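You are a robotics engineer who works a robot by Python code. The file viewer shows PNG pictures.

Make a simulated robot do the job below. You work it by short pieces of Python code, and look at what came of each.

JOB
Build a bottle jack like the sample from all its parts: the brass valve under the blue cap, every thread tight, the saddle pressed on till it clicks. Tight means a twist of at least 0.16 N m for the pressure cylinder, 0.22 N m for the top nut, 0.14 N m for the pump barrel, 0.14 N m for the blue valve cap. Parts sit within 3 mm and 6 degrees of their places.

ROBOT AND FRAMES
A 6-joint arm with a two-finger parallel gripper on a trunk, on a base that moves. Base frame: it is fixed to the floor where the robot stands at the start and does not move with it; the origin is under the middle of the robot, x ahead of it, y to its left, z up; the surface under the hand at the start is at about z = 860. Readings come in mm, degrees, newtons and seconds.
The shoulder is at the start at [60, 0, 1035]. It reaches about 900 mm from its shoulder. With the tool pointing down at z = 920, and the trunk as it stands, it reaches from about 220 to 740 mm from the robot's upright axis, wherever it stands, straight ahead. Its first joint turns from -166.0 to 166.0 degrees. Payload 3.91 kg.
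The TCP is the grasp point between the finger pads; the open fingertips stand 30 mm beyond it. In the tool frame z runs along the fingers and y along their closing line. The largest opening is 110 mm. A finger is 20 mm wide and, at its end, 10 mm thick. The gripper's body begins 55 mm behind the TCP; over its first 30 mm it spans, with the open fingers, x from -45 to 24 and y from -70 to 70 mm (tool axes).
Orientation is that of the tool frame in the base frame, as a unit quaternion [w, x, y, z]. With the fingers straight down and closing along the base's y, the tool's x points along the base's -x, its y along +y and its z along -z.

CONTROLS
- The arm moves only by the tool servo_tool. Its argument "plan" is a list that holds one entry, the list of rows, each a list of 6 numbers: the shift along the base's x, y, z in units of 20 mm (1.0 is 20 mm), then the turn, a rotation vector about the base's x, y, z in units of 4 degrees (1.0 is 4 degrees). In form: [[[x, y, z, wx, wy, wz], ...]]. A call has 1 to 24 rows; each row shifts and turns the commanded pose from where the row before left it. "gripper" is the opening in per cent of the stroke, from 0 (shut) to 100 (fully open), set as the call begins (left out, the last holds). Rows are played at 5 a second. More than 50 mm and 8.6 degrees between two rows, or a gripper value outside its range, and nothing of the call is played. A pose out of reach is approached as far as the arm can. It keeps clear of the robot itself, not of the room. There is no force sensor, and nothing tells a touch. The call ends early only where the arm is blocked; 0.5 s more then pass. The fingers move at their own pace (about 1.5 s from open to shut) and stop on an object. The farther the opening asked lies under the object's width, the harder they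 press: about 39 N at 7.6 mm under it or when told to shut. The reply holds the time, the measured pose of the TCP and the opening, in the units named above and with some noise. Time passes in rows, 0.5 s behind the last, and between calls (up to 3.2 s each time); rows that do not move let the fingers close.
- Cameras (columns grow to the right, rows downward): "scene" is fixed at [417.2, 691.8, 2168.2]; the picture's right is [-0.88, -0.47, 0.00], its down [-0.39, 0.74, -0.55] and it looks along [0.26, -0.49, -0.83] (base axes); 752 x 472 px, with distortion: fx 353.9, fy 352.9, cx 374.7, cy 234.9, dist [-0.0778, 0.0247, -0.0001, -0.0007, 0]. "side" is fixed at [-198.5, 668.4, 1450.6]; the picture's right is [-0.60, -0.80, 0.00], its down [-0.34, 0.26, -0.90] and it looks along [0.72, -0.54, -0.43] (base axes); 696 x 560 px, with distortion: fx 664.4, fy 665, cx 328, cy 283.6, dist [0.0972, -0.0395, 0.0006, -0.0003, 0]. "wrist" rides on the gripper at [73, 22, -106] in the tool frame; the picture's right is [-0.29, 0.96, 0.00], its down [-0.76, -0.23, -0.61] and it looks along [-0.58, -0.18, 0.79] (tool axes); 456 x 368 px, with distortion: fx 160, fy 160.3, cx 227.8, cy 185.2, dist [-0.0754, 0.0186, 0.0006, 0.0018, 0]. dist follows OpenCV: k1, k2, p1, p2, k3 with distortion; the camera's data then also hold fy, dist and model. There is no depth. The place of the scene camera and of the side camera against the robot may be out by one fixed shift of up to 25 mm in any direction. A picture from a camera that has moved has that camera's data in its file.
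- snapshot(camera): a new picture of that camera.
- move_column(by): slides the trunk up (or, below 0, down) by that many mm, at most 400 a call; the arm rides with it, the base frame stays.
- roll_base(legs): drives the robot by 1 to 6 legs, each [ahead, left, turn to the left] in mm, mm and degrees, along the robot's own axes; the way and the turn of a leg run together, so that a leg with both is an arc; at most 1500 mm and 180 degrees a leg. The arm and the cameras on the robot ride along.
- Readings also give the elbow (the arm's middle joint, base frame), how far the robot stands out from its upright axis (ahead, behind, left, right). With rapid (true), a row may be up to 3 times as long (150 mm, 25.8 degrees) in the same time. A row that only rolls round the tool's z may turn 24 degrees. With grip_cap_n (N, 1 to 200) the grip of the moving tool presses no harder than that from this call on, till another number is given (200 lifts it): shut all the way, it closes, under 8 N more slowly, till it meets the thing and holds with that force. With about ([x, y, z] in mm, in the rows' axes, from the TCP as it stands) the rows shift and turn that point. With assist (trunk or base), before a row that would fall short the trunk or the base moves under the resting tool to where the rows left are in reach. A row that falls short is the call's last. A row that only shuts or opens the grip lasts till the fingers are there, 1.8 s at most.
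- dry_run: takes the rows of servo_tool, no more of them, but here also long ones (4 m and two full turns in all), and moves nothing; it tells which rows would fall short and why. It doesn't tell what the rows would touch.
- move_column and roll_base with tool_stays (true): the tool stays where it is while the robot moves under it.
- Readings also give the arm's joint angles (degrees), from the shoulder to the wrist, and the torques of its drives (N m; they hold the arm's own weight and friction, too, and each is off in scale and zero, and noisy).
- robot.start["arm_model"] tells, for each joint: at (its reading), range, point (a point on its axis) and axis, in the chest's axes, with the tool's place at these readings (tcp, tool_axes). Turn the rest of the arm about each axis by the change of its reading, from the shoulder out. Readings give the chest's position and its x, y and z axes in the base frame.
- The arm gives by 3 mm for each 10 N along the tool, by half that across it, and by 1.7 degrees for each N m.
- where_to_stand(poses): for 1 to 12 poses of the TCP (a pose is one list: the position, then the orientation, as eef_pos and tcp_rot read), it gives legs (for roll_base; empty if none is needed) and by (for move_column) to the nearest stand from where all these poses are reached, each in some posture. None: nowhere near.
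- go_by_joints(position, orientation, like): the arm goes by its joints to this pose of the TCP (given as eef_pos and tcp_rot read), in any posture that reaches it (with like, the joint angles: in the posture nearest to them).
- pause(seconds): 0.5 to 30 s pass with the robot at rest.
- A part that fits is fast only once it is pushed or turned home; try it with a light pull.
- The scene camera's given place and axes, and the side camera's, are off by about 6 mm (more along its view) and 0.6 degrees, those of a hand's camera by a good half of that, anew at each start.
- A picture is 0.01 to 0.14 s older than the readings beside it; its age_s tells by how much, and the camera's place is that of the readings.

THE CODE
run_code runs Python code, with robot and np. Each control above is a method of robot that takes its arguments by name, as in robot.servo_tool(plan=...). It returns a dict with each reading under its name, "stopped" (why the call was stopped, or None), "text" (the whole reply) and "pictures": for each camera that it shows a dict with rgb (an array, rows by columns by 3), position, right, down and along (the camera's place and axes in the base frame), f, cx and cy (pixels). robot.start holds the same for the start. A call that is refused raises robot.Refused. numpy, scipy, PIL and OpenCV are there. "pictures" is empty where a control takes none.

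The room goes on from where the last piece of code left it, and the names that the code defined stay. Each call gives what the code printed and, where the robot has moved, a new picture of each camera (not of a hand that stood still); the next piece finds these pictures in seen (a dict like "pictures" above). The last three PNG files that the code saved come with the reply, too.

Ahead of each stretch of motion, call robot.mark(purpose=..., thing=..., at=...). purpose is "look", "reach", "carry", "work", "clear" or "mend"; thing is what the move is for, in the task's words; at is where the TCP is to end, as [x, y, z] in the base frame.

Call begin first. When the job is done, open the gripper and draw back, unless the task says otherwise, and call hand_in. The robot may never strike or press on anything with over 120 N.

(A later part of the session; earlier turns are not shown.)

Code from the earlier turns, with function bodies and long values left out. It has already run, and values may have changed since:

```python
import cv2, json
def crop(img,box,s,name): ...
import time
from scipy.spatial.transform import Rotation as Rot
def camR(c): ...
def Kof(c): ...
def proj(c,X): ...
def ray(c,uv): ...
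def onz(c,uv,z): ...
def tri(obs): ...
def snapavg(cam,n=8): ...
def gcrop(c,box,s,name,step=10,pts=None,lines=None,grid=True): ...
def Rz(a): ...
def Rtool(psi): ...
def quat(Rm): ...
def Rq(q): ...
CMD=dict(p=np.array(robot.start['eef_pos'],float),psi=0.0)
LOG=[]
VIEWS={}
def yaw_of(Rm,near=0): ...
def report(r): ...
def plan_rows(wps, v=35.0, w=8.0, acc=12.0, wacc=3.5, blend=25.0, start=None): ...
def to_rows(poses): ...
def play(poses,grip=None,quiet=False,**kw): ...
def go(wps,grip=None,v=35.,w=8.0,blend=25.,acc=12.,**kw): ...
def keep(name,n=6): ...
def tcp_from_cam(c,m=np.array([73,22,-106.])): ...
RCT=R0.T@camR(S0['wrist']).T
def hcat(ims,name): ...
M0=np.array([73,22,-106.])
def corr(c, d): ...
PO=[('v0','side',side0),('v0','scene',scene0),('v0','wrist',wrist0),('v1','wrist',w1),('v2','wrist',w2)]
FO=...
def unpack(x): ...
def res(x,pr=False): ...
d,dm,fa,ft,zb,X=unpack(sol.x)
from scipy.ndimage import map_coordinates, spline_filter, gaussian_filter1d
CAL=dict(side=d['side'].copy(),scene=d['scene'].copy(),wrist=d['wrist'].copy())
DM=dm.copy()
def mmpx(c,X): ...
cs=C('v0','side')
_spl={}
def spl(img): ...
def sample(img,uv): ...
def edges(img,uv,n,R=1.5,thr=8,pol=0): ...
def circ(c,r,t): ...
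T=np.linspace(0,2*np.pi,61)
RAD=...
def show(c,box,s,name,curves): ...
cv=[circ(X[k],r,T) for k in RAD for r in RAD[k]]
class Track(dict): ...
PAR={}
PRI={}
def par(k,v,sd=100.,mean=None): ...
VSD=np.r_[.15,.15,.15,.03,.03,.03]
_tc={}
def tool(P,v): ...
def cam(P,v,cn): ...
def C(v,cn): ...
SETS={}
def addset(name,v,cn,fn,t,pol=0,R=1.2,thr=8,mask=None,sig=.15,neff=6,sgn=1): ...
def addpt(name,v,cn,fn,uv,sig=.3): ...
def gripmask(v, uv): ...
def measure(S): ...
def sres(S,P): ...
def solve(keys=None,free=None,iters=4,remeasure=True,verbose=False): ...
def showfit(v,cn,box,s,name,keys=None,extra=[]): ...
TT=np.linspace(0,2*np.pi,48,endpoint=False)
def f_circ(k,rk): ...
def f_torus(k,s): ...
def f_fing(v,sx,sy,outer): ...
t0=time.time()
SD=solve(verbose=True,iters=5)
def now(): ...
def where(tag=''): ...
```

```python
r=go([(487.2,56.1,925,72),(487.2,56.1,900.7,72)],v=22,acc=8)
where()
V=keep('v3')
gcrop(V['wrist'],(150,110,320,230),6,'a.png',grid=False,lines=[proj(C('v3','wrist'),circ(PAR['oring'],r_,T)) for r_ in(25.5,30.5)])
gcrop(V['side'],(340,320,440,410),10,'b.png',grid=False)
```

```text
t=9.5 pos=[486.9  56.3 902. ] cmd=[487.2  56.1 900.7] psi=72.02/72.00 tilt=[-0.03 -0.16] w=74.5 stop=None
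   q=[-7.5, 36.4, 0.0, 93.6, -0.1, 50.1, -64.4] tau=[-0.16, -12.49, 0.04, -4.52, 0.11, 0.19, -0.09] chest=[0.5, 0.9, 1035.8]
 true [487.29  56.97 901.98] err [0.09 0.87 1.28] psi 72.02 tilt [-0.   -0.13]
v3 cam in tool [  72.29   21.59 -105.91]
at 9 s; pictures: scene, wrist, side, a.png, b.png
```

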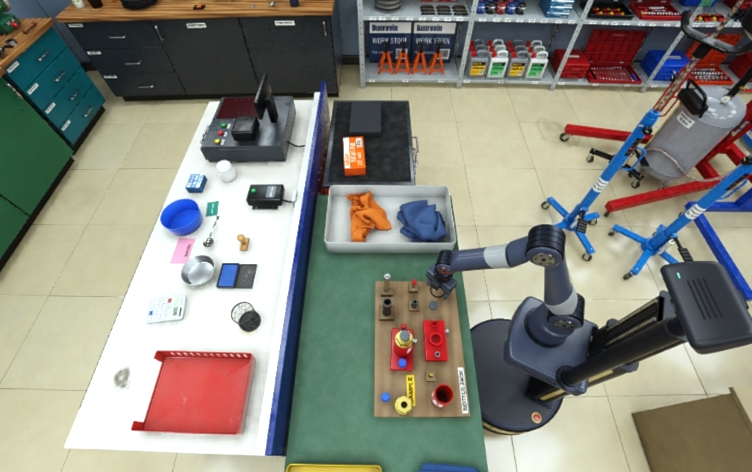

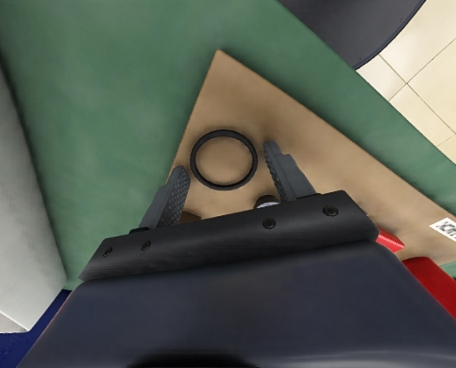

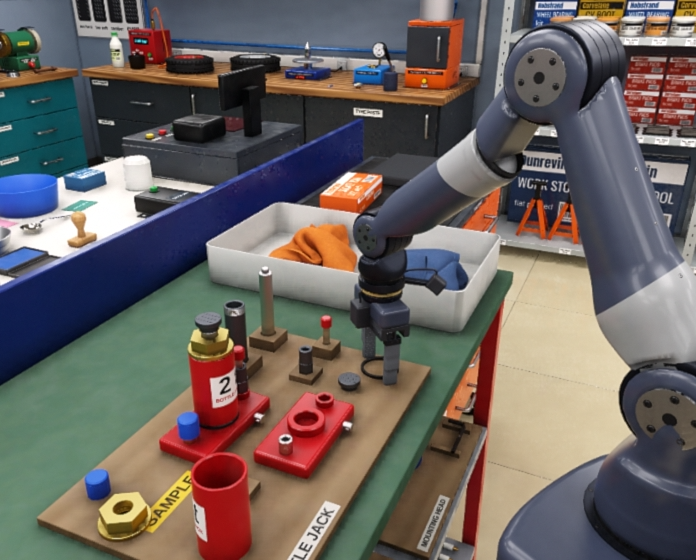

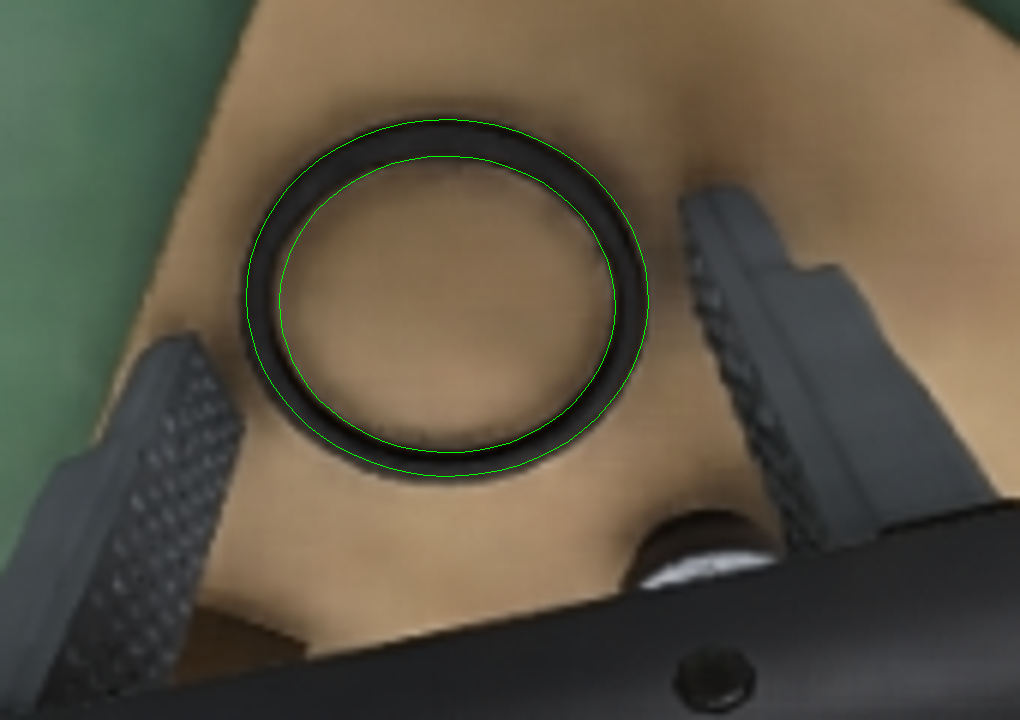

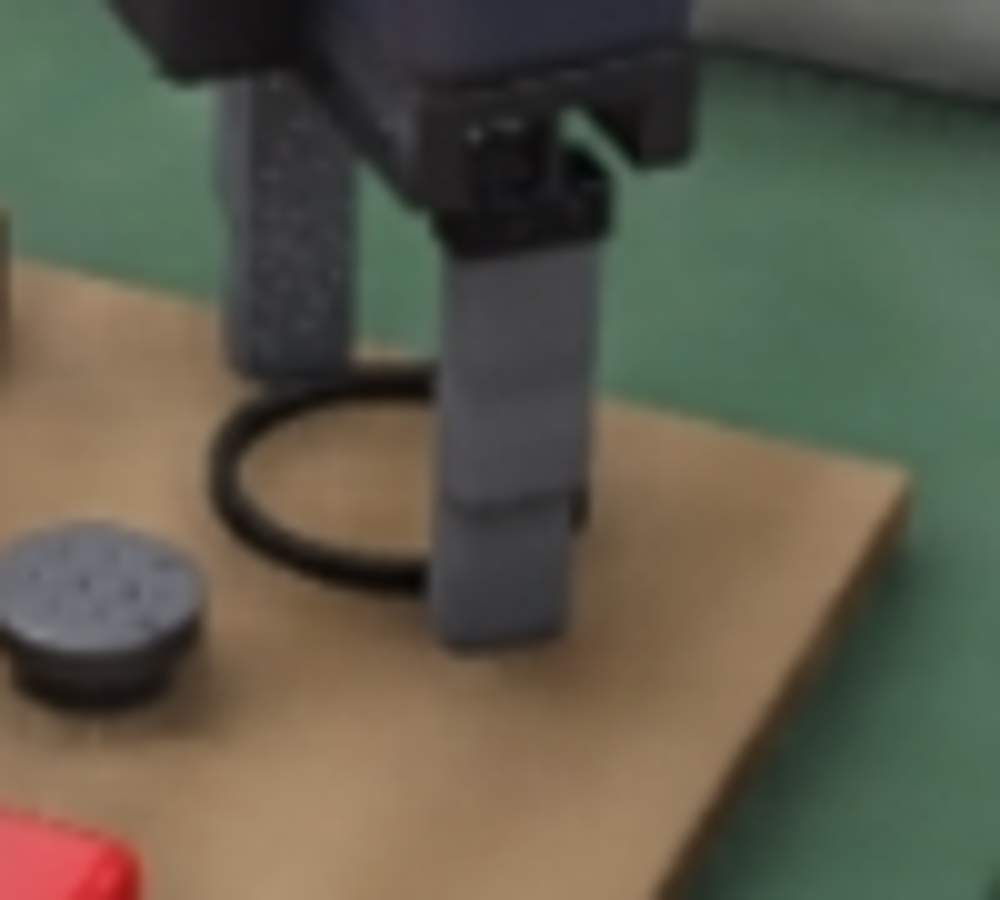

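```python
def taus(n=4):
    return np.mean([robot.pause(seconds=0.5)['joint torques'] for i in range(n)],0)
where(); print(taus(3)); where()
addset('oring_o','v3','wrist',f_torus('oring',1),TT,pol=1); addset('oring_i','v3','wrist',f_torus('oring',-1),TT,pol=-1)
SD=solve(iters=3)
for k in('oring','wrist','pose_v3','pose_v2','pose_v1','zb','boss'): print(k,PAR[k],SD[k])
for L in LOG: print(L['r']['joint angles'],L['r']['joint torques'])
```

```text
true [487.29  56.97 901.98] err [0.09 0.87 1.28] psi 72.02 tilt [-0.   -0.13]
[ -0.35 -12.88   0.05  -4.11  -0.    -0.03   0.  ]
 true [487.29  56.98 901.95] err [0.09 0.88 1.25] psi 72.02 tilt [-0.   -0.07]
oring [486.72  56.5  872.6 ] [0.3  0.31 0.49]
wrist [ 2.73 -2.12  8.16  0.02 -0.63 -0.01] [0.37 0.39 0.42 0.07 0.08 0.1 ]
pose_v3 [-0.17  0.14 -0.15  0.    0.01 -0.  ] [0.12 0.12 0.14 0.03 0.03 0.03]
pose_v2 [ 0.16 -0.1   0.23  0.01 -0.01  0.  ] [0.11 0.11 0.13 0.03 0.03 0.03]
pose_v1 [-0.11 -0.13 -0.17 -0.03  0.01 -0.01] [0.12 0.12 0.13 0.03 0.03 0.03]
zb [869.29] [0.7]
boss [418.21 248.21 902.39] [0.46 0.49 0.53]
[-4.5, 17.3, 0.0, 88.4, -0.1, 74.3, -40.5] [-0.31, -10.5, 0.08, -6.56, 0.0, 0.11, -0.02]
[-7.0, 29.2, 0.0, 92.2, -0.1, 58.7, -65.0] [-0.57, -12.82, 0.21, -6.02, -0.08, 0.03, 0.02]
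[-7.5, 36.4, 0.0, 93.6, -0.1, 50.1, -64.4] [-0.16, -12.49, 0.04, -4.52, 0.11, 0.19, -0.09]
at 11 s; pictures: scene, wrist, side
```

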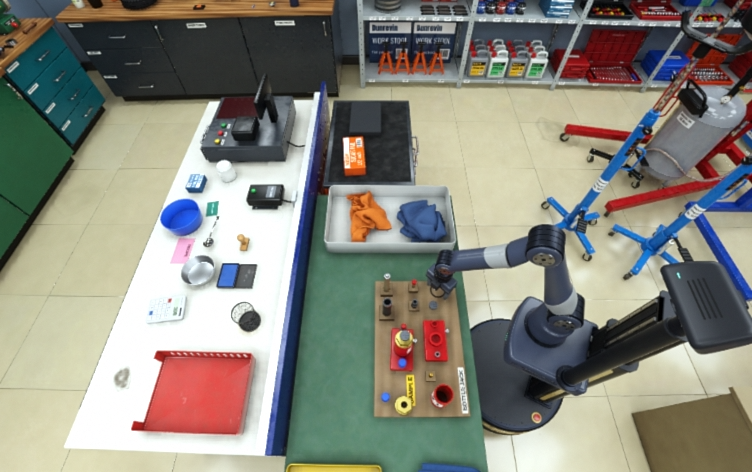

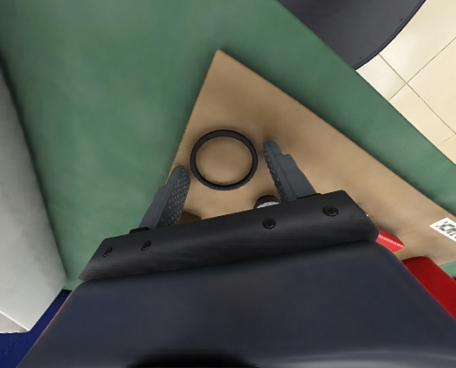

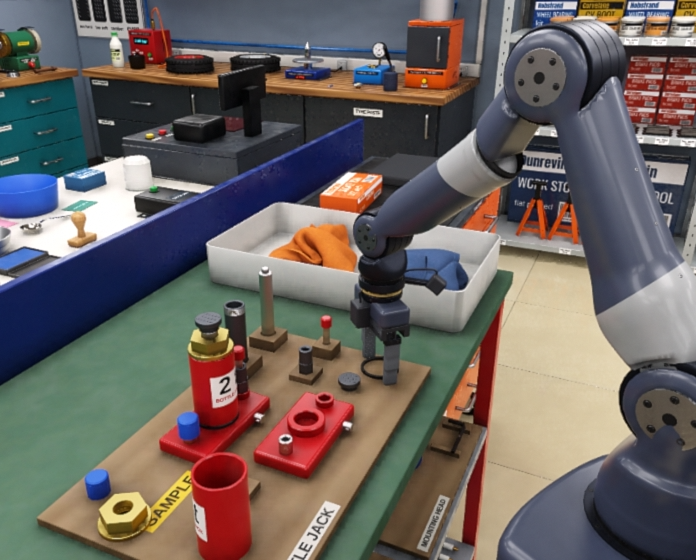

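```python
def setvsd(s,a):
    global VSD
    VSD=np.r_[s,s,s,a,a,a]
    for k in PRI:
        if k.startswith('pose_'): PRI[k]=(PRI[k][0],VSD.copy())
def f_line(a,b): return lambda P,c,t: np.r_[P[a][:2],P['zb']]+t[:,None]*np.r_[P[b][:2]-P[a][:2],0]
addset('edge12','v3','wrist',f_line('c1','c2'),np.linspace(.02,.3,25)); addset('edge14','v3','wrist',f_line('c1','c4'),np.linspace(.02,.6,40))
addset('edge12','v2','wrist',f_line('c1','c2'),np.linspace(.02,.4,25)); addset('edge14','v2','wrist',f_line('c1','c4'),np.linspace(.02,.9,40))
addset('edge12','v1','wrist',f_line('c1','c2'),np.linspace(.02,.8,25))
addset('edge12','v0','wrist',f_line('c1','c2'),np.linspace(.02,.5,25))
addset('edge12','v0','side',f_line('c1','c2'),np.linspace(.02,.45,25))
c=C('v3','side'); p,Rt=tool(PAR,'v3')
addpt('fing011','v3','side',f_fing('v3',0,1,1),(340+502/10-.5,320+650/10-.5),.35)
addpt('fing0-10','v3','side',f_fing('v3',0,-1,0),(340+298/10-.5,320+378/10-.5),.5)
setvsd(1.5,.15); SD=solve(iters=4)
for k in('oring','wrist','zb','boss','dm'): print(k,PAR[k],SD[k])
for v in VIEWS:
    print(v,PAR['pose_'+v],SD['pose_'+v],'fit-cmd',tool(PAR,v)[0]-VIEWS[v]['cmd'][:3],'eef-cmd',VIEWS[v]['r']['eef_pos']-VIEWS[v]['cmd'][:3])
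for k,S in SETS.items():
    if k[0][:4] in('edge','fing'): r=sres(S,PAR); print(k,len(r),(f'{r.mean():.2f} {r.std():.2f}' if len(r)>3 else r))
```

```text
oring [486.51  55.56 874.17] [0.87 0.85 1.01]
wrist [ 2.8  -2.35  8.19  0.15 -0.51  0.19] [0.48 0.51 0.49 0.14 0.13 0.12]
zb [870.84] [1.03]
boss [417.97 245.78 903.35] [1.03 1.14 0.99]
dm [-0.02 -0.05  0.03] [0.29 0.29 0.3 ]
v0 [ 1.11  1.22 -0.37  0.01 -0.02  0.07] [0.96 0.94 0.95 0.11 0.11 0.09] fit-cmd [ 0.09  2.07 -2.33] eef-cmd [0. 0. 0.]
v1 [-0.62 -0.08 -0.54 -0.05  0.   -0.03] [0.81 0.78 0.8  0.11 0.11 0.09] fit-cmd [-1.12  1.88  0.3 ] eef-cmd [-0.8  2.1  2. ]
v2 [-0.29 -0.93  1.39  0.07  0.07 -0.03] [0.81 0.81 0.81 0.12 0.12 0.09] fit-cmd [-0.6  -0.27  0.63] eef-cmd [-1.4 -0.8  0.3]
v3 [-0.29  0.02 -0.3   0.02 -0.02 -0.  ] [0.82 0.8  0.87 0.14 0.14 0.09] fit-cmd [0.02 0.82 0.99] eef-cmd [-0.3  0.2  1.3]
('fing110', 'v2', 'wrist') 2 [-0.38  0.22]
('fing1-10', 'v2', 'wrist') 2 [0.06 0.05]
('fing-1-10', 'v2', 'wrist') 2 [ 0.32 -0.03]
('fing110', 'v0', 'wrist') 2 [-0.22  0.24]
('fing1-10', 'v0', 'wrist') 2 [-0.17 -0.29]
('fing-1-10', 'v0', 'wrist') 2 [ 0.29 -0.11]
('fing011', 'v1', 'side') 2 [-0.03  0.19]
('fing011', 'v2', 'side') 2 [ 0.29 -0.11]
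('fing0-10', 'v2', 'side') 2 [ 0.04 -0.02]
('fing011', 'v0', 'side') 2 [-0.08  0.49]
('fing0-10', 'v0', 'side') 2 [-0.34 -0.4 ]
('edge12', 'v3', 'wrist') 25 0.02 0.18
('edge14', 'v3', 'wrist') 40 -0.02 0.08
('edge12', 'v2', 'wrist') 24 0.01 0.11
('edge14', 'v2', 'wrist') 40 0.02 0.07
('edge12', 'v1', 'wrist') 25 -0.03 0.13
('edge12', 'v0', 'wrist') 21 -0.00 0.09
('edge12', 'v0', 'side') 25 0.03 0.28
('fing011', 'v3', 'side') 2 [ 0.39 -0.42]
('fing0-10', 'v3', 'side') 2 [ 0.09 -0.37]
at 11 s; pictures: none, as the robot has not moved
```

```python
robot.mark(purpose='reach',thing='O-ring seal',at=[487,55.5,901.4])
r=play([(486.9,55.4,901.4,72)]*4,grip=56,grip_cap_n=12)
V=keep('v4')
gcrop(V['wrist'],(150,110,320,230),6,'a.png',grid=False)
gcrop(V['side'],(340,320,440,410),10,'b.png',grid=False)
```

```text
t=12.2 pos=[486.1  56.3 901.8] cmd=[486.9  55.4 901.4] psi=72.02/72.00 tilt=[0. 0.] w=59.7 stop=None
   q=[-7.3, 36.2, 0.0, 93.7, 0.0, 50.0, -64.6] tau=[-0.39, -14.27, 0.27, -3.82, -0.07, 0.09, 0.02] chest=[0.6, 1.0, 1035.6]
v4 cam in tool [  72.98   21.42 -106.  ]
at 12 s; pictures: scene, wrist, side, a.png, b.png
```

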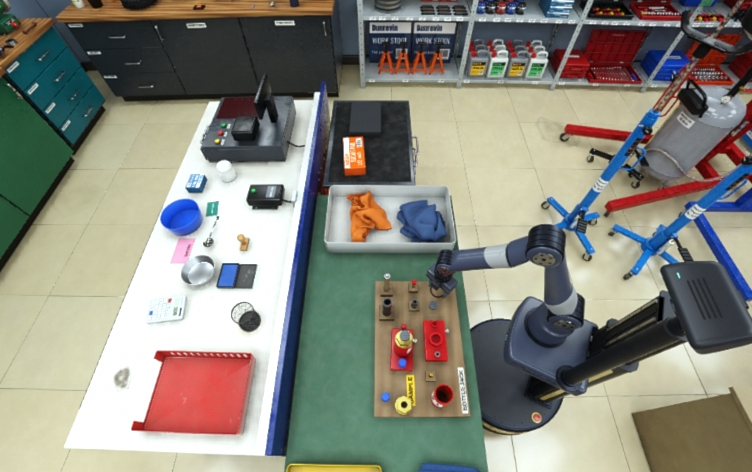

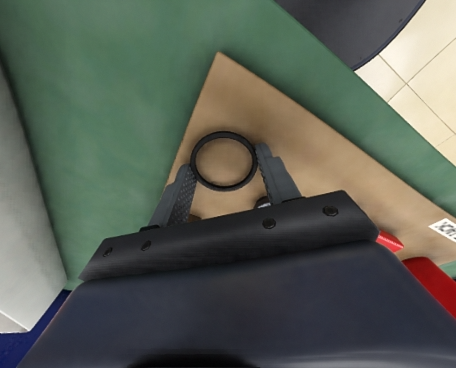

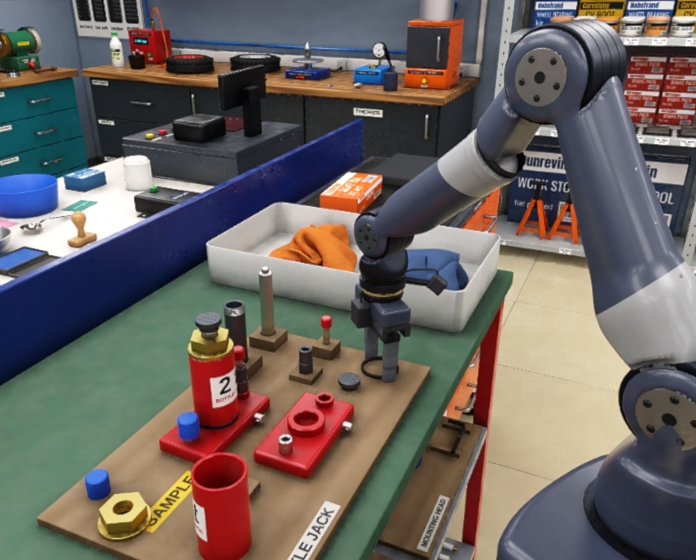

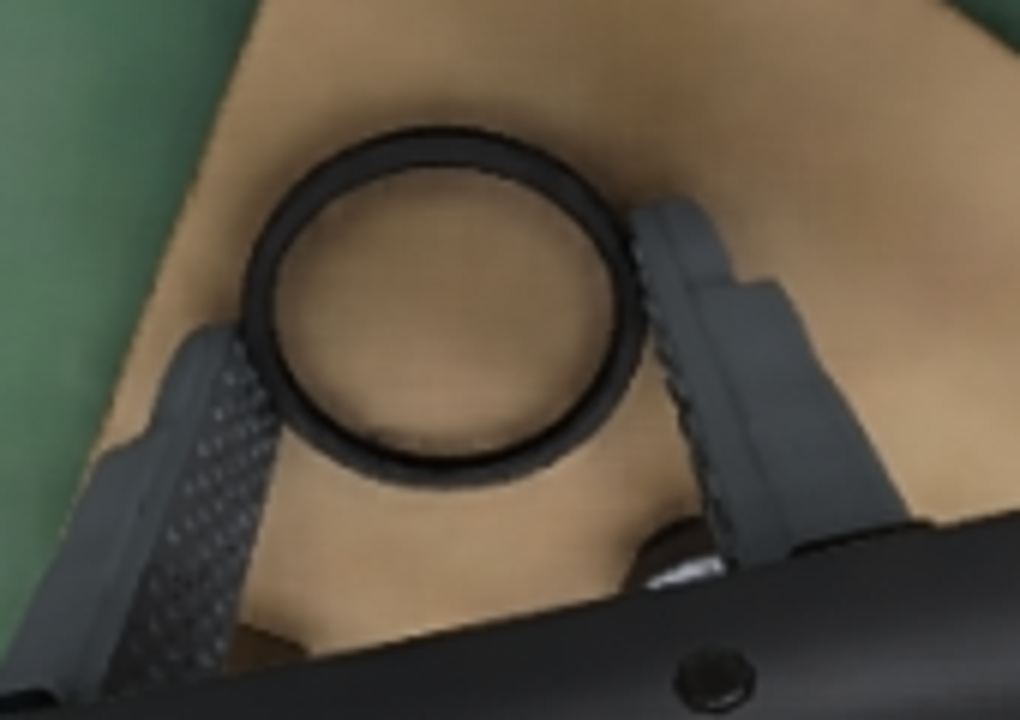

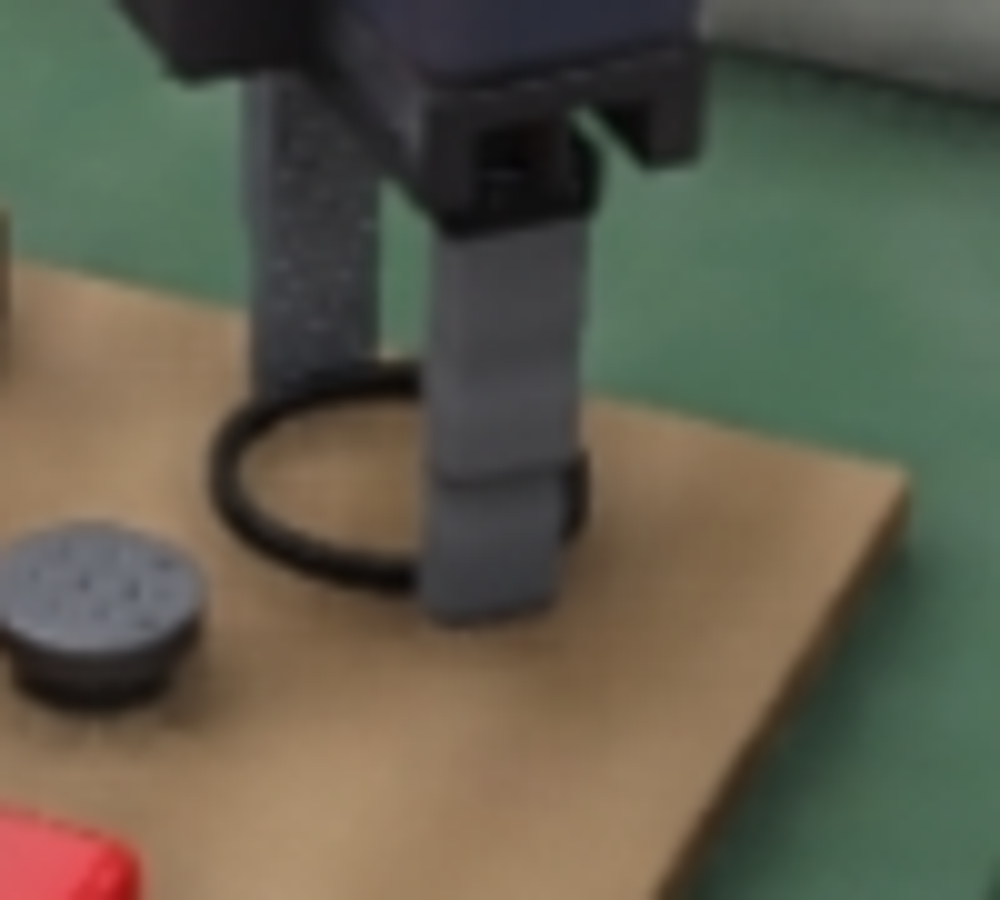

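```python
robot.mark(purpose='carry',thing='O-ring seal',at=[418,246.5,921])
r=go([(486.9,55.4,965,72),(418.3,247,965,72),(418.3,247,945,72)],blend=35)
V=keep('v5')
c=C('v5','wrist')
gcrop(V['wrist'],(130,90,330,230),7,'a.png',grid=False,lines=[proj(c,circ(PAR[k],r_,T)) for k,r_ in(('boss',16.7),('boss',24.2),('pboss',8.5),('port',9))])
gcrop(V['side'],(240,340,370,490),8,'b.png',grid=False)
```

```text
t=14.6 pos=[416.7 248.  944.6] cmd=[418.3 247.  945. ] psi=72.02/72.00 tilt=[-0.12 -0.23] w=59.2 stop=None
   q=[-34.7, 32.2, 0.0, 90.9, -0.1, 57.0, -37.2] tau=[0.4, -14.4, -0.14, -5.14, 0.05, -0.06, -0.07] chest=[0.7, 0.8, 1035.8]
v5 cam in tool [  73.98   21.22 -105.66]
at 15 s; pictures: scene, wrist, side, a.png, b.png
```

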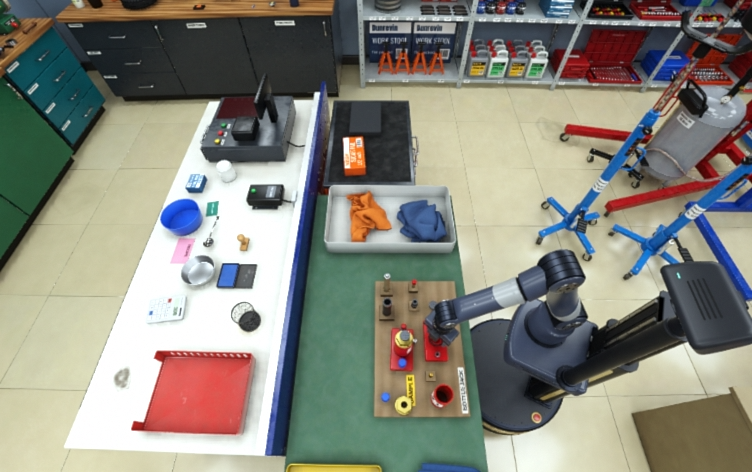

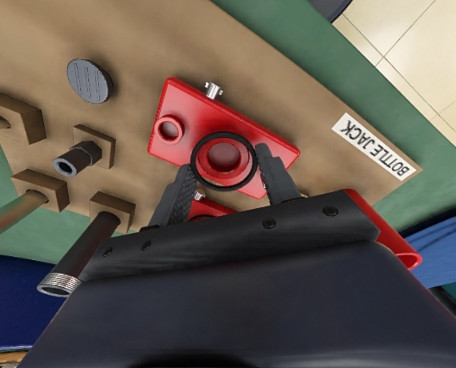

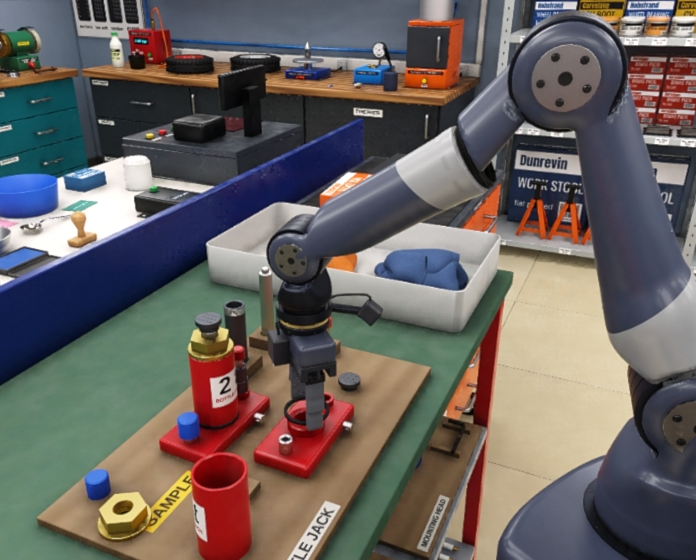

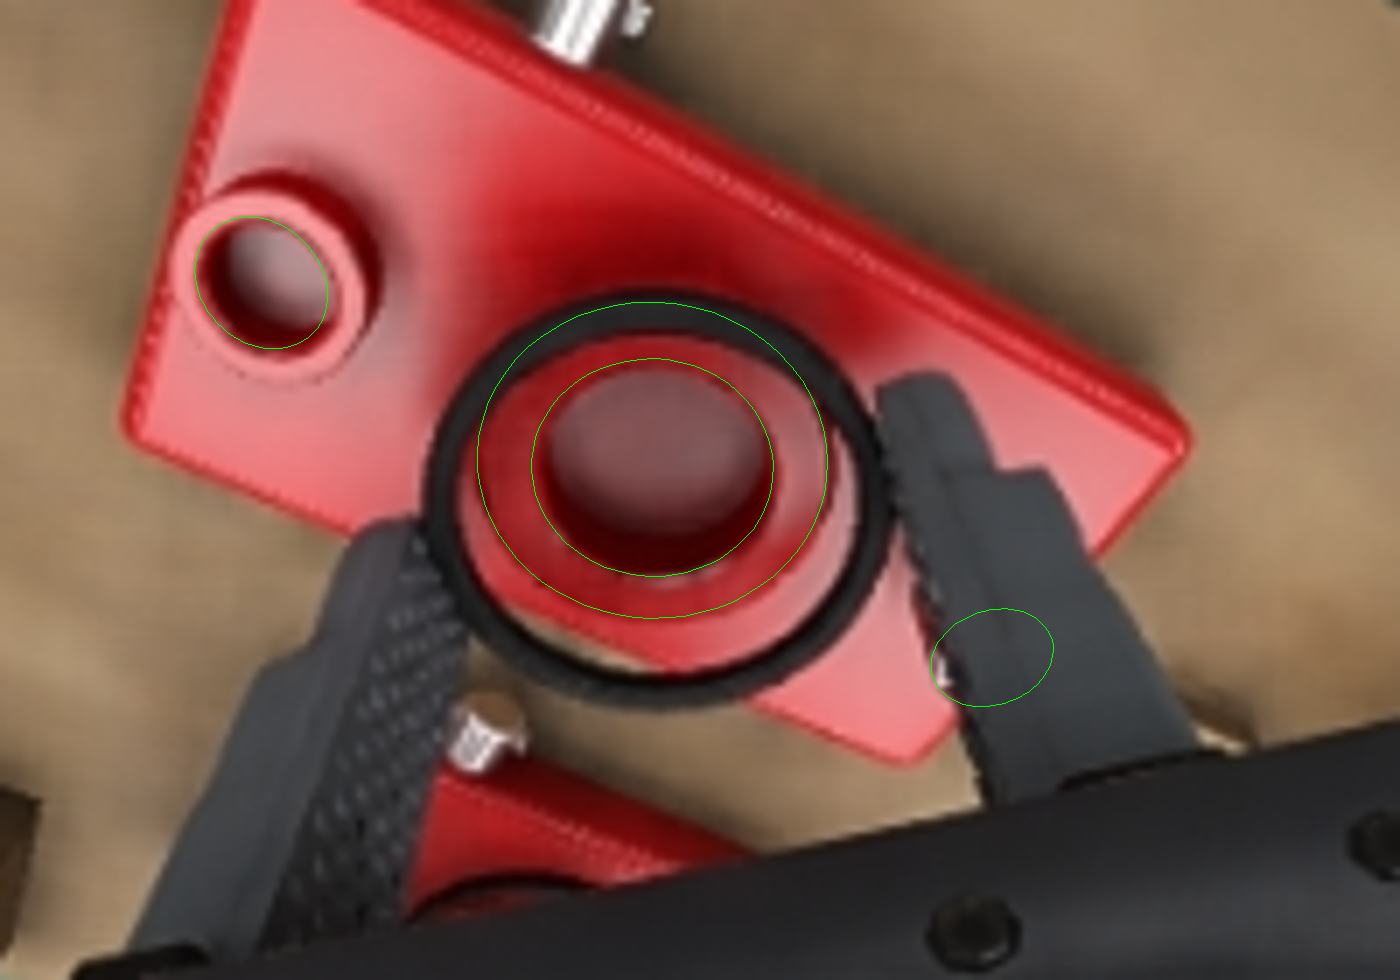

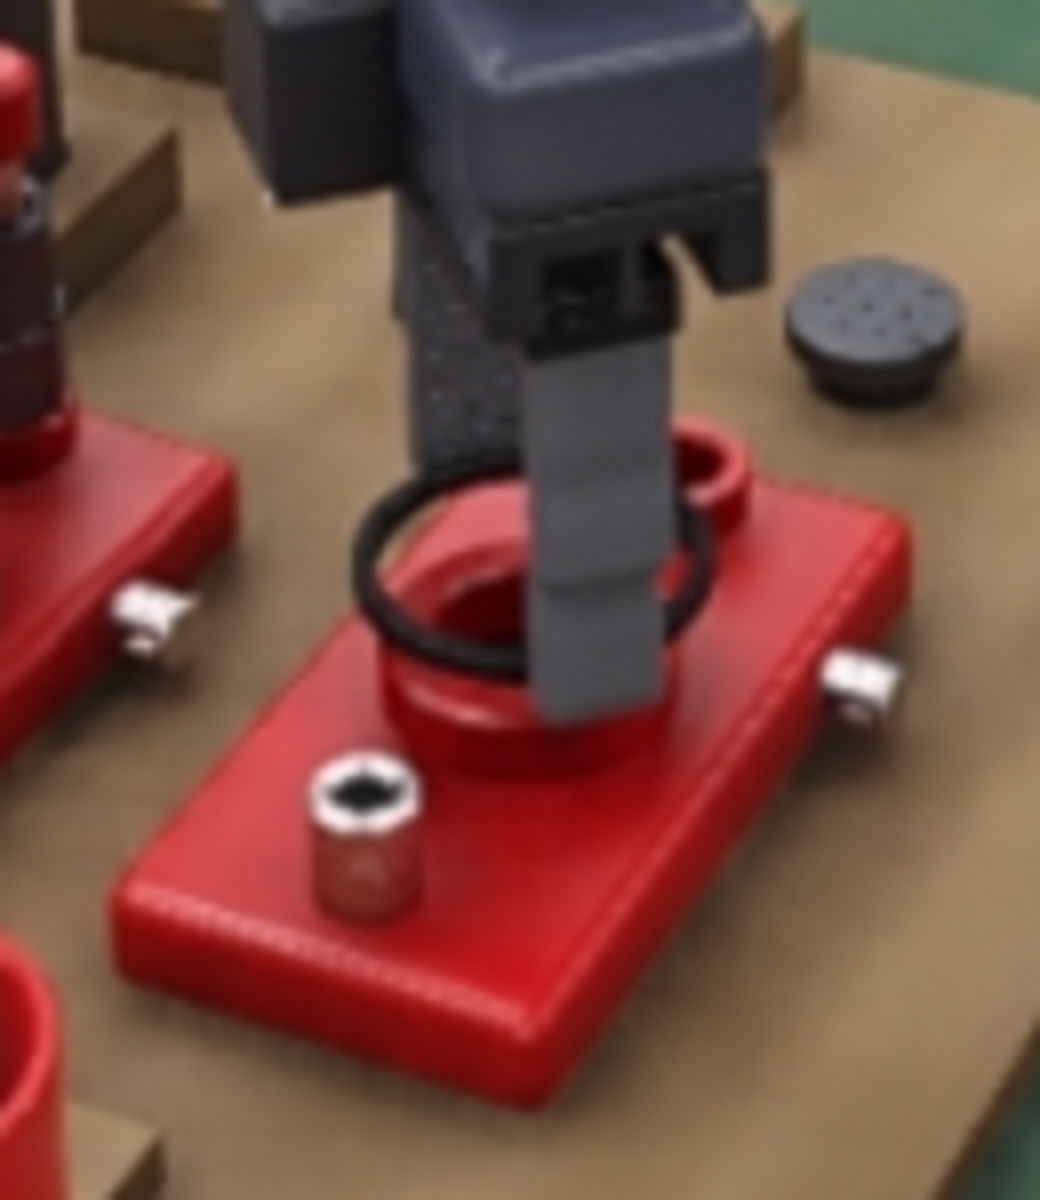

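```python
def f_torus_c(cf,s):
    def f(P,c,t):
        q=circ(cf(P),P['oring_R'][0],t); tg=np.stack([-np.sin(t),np.cos(t),0*t],1)
        n=np.cross(q-c['position'],tg); n/=np.linalg.norm(n,axis=1,keepdims=True)
        return q+s*n*(P['oring_r'][0])
    return f
def held(v,k):
    def f(P):
        p,Rt=tool(P,v); return p+Rt@P[k]
    return f
par('h_oring',[.5,0,27.5],3)
def sidemask(v,skip=0):
    def m(Q,uv,c,t):
        p,Rt=tool(PAR,v); w=VIEWS[v]['r']['gripper_width']; ok=np.ones(len(uv),bool)
        near=np.sign((c['position']-p)@Rt[:,1])
        for s in(near,):
            B=np.array([[x,s*(w/2+y),z] for x in(-11.5,11.5) for y in(-1,12) for z in(-50,31.5)])
            h=cv2.convexHull(proj(c,p+B@Rt.T).astype(np.float32))
            ok&=np.array([cv2.pointPolygonTest(h,(float(a),float(b)),True)<-1.5 for a,b in uv])
        return ok
    return m
# silhouette edges of the fingertips in a fixed camera
par('fs',10.,.5)
def f_fsil(v,sy,sx):
    def f(P,c,t):
        p,Rt=tool(P,v); w=VIEWS[v]['r']['gripper_width']; cl=Rt.T@(c['position']-p)
        rr=1.5; cor=np.array([[a*(P['fs'][0]-rr),sy*(w/2+b)] for a in(-1,1) for b in(rr,10-rr)])
        dv=np.array([0,sy*(w/2+5)])-cl[:2]; nn=np.array([-dv[1],dv[0]])/np.linalg.norm(dv)*sx
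        q=cor[np.argmax(cor@nn)]+rr*nn
        return p+np.stack([q[0]+0*t,q[1]+0*t,t],1)@Rt.T
    return f
def f_ftip(v,sy):
    def f(P,c,t):
        p,Rt=tool(P,v); w=VIEWS[v]['r']['gripper_width']
        return p+np.stack([t,sy*(w/2+P['ft'][0])+0*t,30+0*t],1)@Rt.T
    return f
def addfinger(v,sy=1,tip=True,sides=(-1,1)):
    for sx in sides: addset(f'fsil{sy}{sx}',v,'side',f_fsil(v,sy,sx),np.linspace(12,26,8),neff=2,sig=.2,thr=5)
    if tip: addset(f'ftip{sy}',v,'side',f_ftip(v,sy),np.linspace(-6,6,8),neff=2,sig=.2,thr=5)
for v in('v1','v2','v3','v4','v5'):
    addfinger(v); SETS.pop(('fing011',v,'side'),None)
for v in('v4','v5'):
    addset('oring_o',v,'wrist',f_torus_c(held(v,'h_oring'),1),TT,pol=1); addset('oring_i',v,'wrist',f_torus_c(held(v,'h_oring'),-1),TT,pol=-1)
    addset('oring_o',v,'side',f_torus_c(held(v,'h_oring'),1),TT,pol=1,mask=sidemask(v)); addset('oring_i',v,'side',f_torus_c(held(v,'h_oring'),-1),TT,pol=-1,mask=sidemask(v))
addset('edge12','v4','wrist',f_line('c1','c2'),np.linspace(.02,.3,25)); addset('edge14','v4','wrist',f_line('c1','c4'),np.linspace(.02,.6,40))
v='v5'
addset('saddle',v,'wrist',f_circ('saddle','saddle_r'),TT)
for k in('boss','pboss','barrel'): addset(k+'_i',v,'wrist',f_circ(k,k+'_ri'),TT,pol=1)
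addset('pboss_o',v,'wrist',f_circ('pboss','pboss_ro'),TT,pol=-1,thr=20)
addset('edge14',v,'wrist',f_line('c1','c4'),np.linspace(.3,.95,40)); addset('edge34',v,'wrist',f_line('c4','c3'),np.linspace(.02,.2,15))
addset('edge34','v2','wrist',f_line('c4','c3'),np.linspace(.02,.15,10))
setvsd(1.,.12); SD=solve(iters=5)
def summary(keys=(),views=None):
    for k in keys: print(k,PAR[k],SD.get(k))
    for v in (views or VIEWS):
        if 'pose_'+v not in PAR: continue
        p,Rt=tool(PAR,v); cm=VIEWS[v]['cmd']
        print(v,'fit',p,'fit-cmd',p-cm[:3],'dpsi %.2f'%(yaw_of(Rt,cm[3])-cm[3]),'tilt',np.degrees(Rt[:2,2]),'cam-cmd',_tc[v][0]-cm[:3],'eef-cmd',VIEWS[v]['r']['eef_pos']-cm[:3])
def resid(v):
    for k,S in SETS.items():
        if k[1]==v: r=sres(S,PAR); print(k,len(r),(f'{r.mean():.2f} {r.std():.2f}' if len(r)>3 else r),end=' | ')
    print()
summary(['oring','h_oring','wrist','side','zb','boss','pboss','port','dm','fs','ft','fa']); resid('v5')
print('ring - boss',held('v5','h_oring')(PAR)-PAR['boss'])
showfit('v5','wrist',(40,40,330,230),5,'a.png'); showfit('v5','side',(260,360,350,470),8,'b.png')
```

```text
oring [486.54  55.74 873.76] [0.54 0.52 0.65]
h_oring [ 0.2 -0.  27.5] [0.12 0.15 0.28]
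wrist [ 2.97 -1.99  8.13  0.03 -0.44  0.12] [0.4  0.41 0.42 0.09 0.1  0.1 ]
side [-3.8  -3.23 21.28 -0.09 -0.08 -0.36] [1.89 1.41 2.4  0.08 0.11 0.08]
zb [870.41] [0.66]
boss [417.87 246.45 902.75] [0.61 0.68 0.64]
pboss [444.21 196.39 900.56] [0.56 0.61 0.63]
port [391.9  296.63 910.3 ] [0.68 0.76 0.64]
dm [-0.03 -0.11  0.03] [0.29 0.29 0.3 ]
fs [10.06] [0.08]
ft [9.78] [0.42]
fa [9.52] [0.16]
v0 fit [ 391.97  -68.64 1196.05] fit-cmd [-0.13  1.86 -2.25] dpsi 0.13 tilt [0.09 0.03] cam-cmd [-1.   0.8 -2. ] eef-cmd [0. 0. 0.]
v1 fit [ 454.18   32.15 1065.33] fit-cmd [-0.82  2.15  0.33] dpsi 0.11 tilt [-0.01 -0.16] cam-cmd [-0.45  1.93  0.8 ] eef-cmd [-0.8  2.1  2. ]
v2 fit [480.33  52.05 960.6 ] fit-cmd [-0.67  0.05  0.6 ] dpsi 0.09 tilt [-0.02 -0.07] cam-cmd [-0.26  0.66 -0.8 ] eef-cmd [-1.4 -0.8  0.3]
v3 fit [487.16  56.99 901.39] fit-cmd [-0.04  0.89  0.69] dpsi 0.02 tilt [-0.   -0.12] cam-cmd [0.36 0.8  1.26] eef-cmd [-0.3  0.2  1.3]
v4 fit [486.49  55.87 901.48] fit-cmd [-0.41  0.47  0.08] dpsi 0.03 tilt [0.07 0.02] cam-cmd [-0.32  0.87  0.44] eef-cmd [-0.8  0.9  0.4]
v5 fit [417.04 246.72 944.83] fit-cmd [-1.26 -0.28 -0.17] dpsi 0.01 tilt [ 0.03 -0.21] cam-cmd [-0.99 -0.19 -0.67] eef-cmd [-1.6  1.  -0.4]
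('fsil1-1', 'v5', 'side') 8 -0.06 0.04 | ('fsil11', 'v5', 'side') 8 0.14 0.12 | ('ftip1', 'v5', 'side') 8 -0.08 0.10 | ('oring_o', 'v5', 'wrist') 32 0.07 0.17 | ('oring_i', 'v5', 'wrist') 44 -0.01 0.26 | ('oring_o', 'v5', 'side') 30 0.00 0.28 | ('oring_i', 'v5', 'side') 19 -0.01 0.30 | ('saddle', 'v5', 'wrist') 48 -0.20 0.49 | ('boss_i', 'v5', 'wrist') 46 -0.07 0.37 | ('pboss_i', 'v5', 'wrist') 43 -0.24 0.74 | ('barrel_i', 'v5', 'wrist') 45 -0.03 0.26 | ('pboss_o', 'v5', 'wrist') 44 0.18 0.48 | ('edge14', 'v5', 'wrist') 35 -0.01 0.06 | ('edge34', 'v5', 'wrist') 14 -0.00 0.07 | 
ring - boss [-0.88 -0.02 14.58]
at 15 s; pictures: a.png, b.png
```

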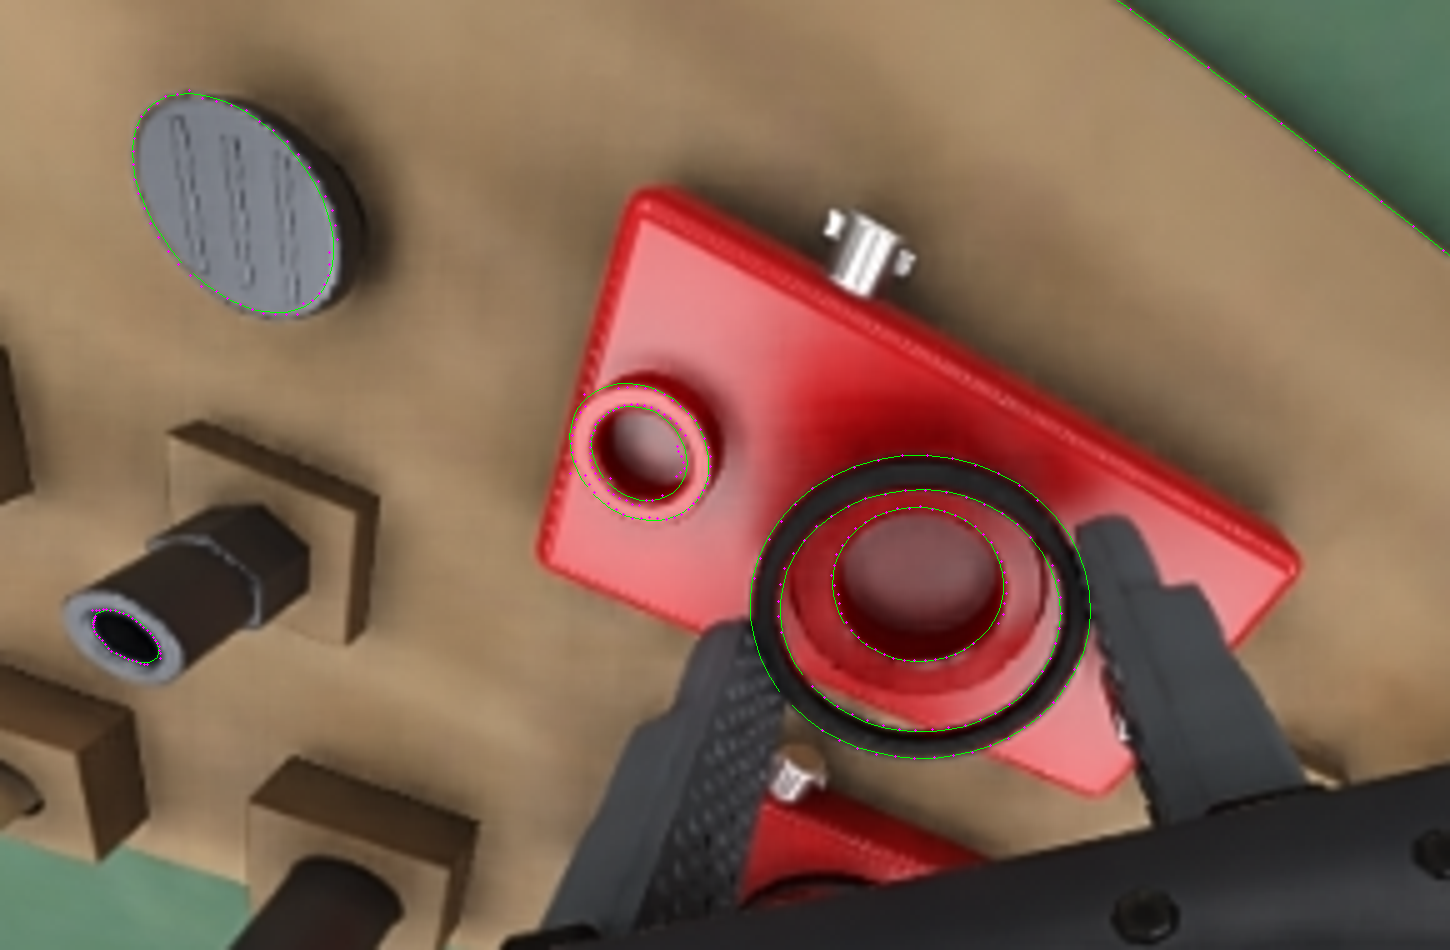

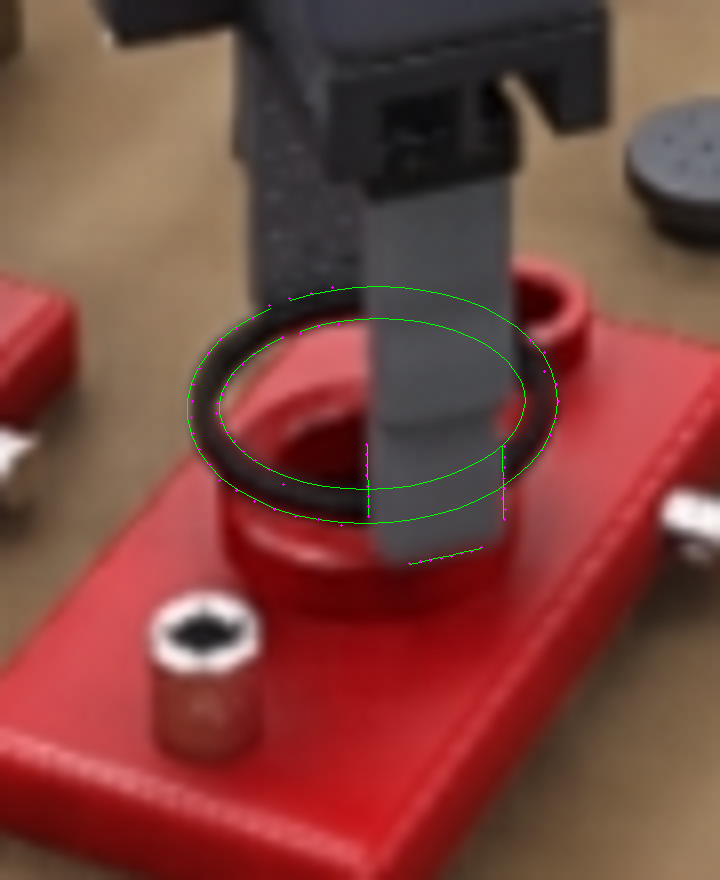

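```python
r=go([(419.2,247.0,936,72),(419.2,247.0,921.6,72)],v=8,acc=4,blend=3)
V=keep('v6')
gcrop(V['wrist'],(130,90,330,230),6,'a.png',grid=False)
gcrop(V['side'],(255,370,360,480),9,'b.png',grid=False)
```

```text
t=15.8 pos=[419.1 247.1 924.1] cmd=[419.2 247.  921.6] psi=71.86/72.00 tilt=[-0.09 -0.07] w=59.5 stop=None
   q=[-34.5, 34.5, 0.0, 91.7, 0.1, 53.8, -37.5] tau=[1.6, -10.74, 0.23, -3.92, -0.68, -0.08, -0.07] chest=[0.3, 1.0, 1035.9]
v6 cam in tool [  72.63   22.16 -104.36]
at 16 s; pictures: scene, wrist, side, a.png, b.png
```

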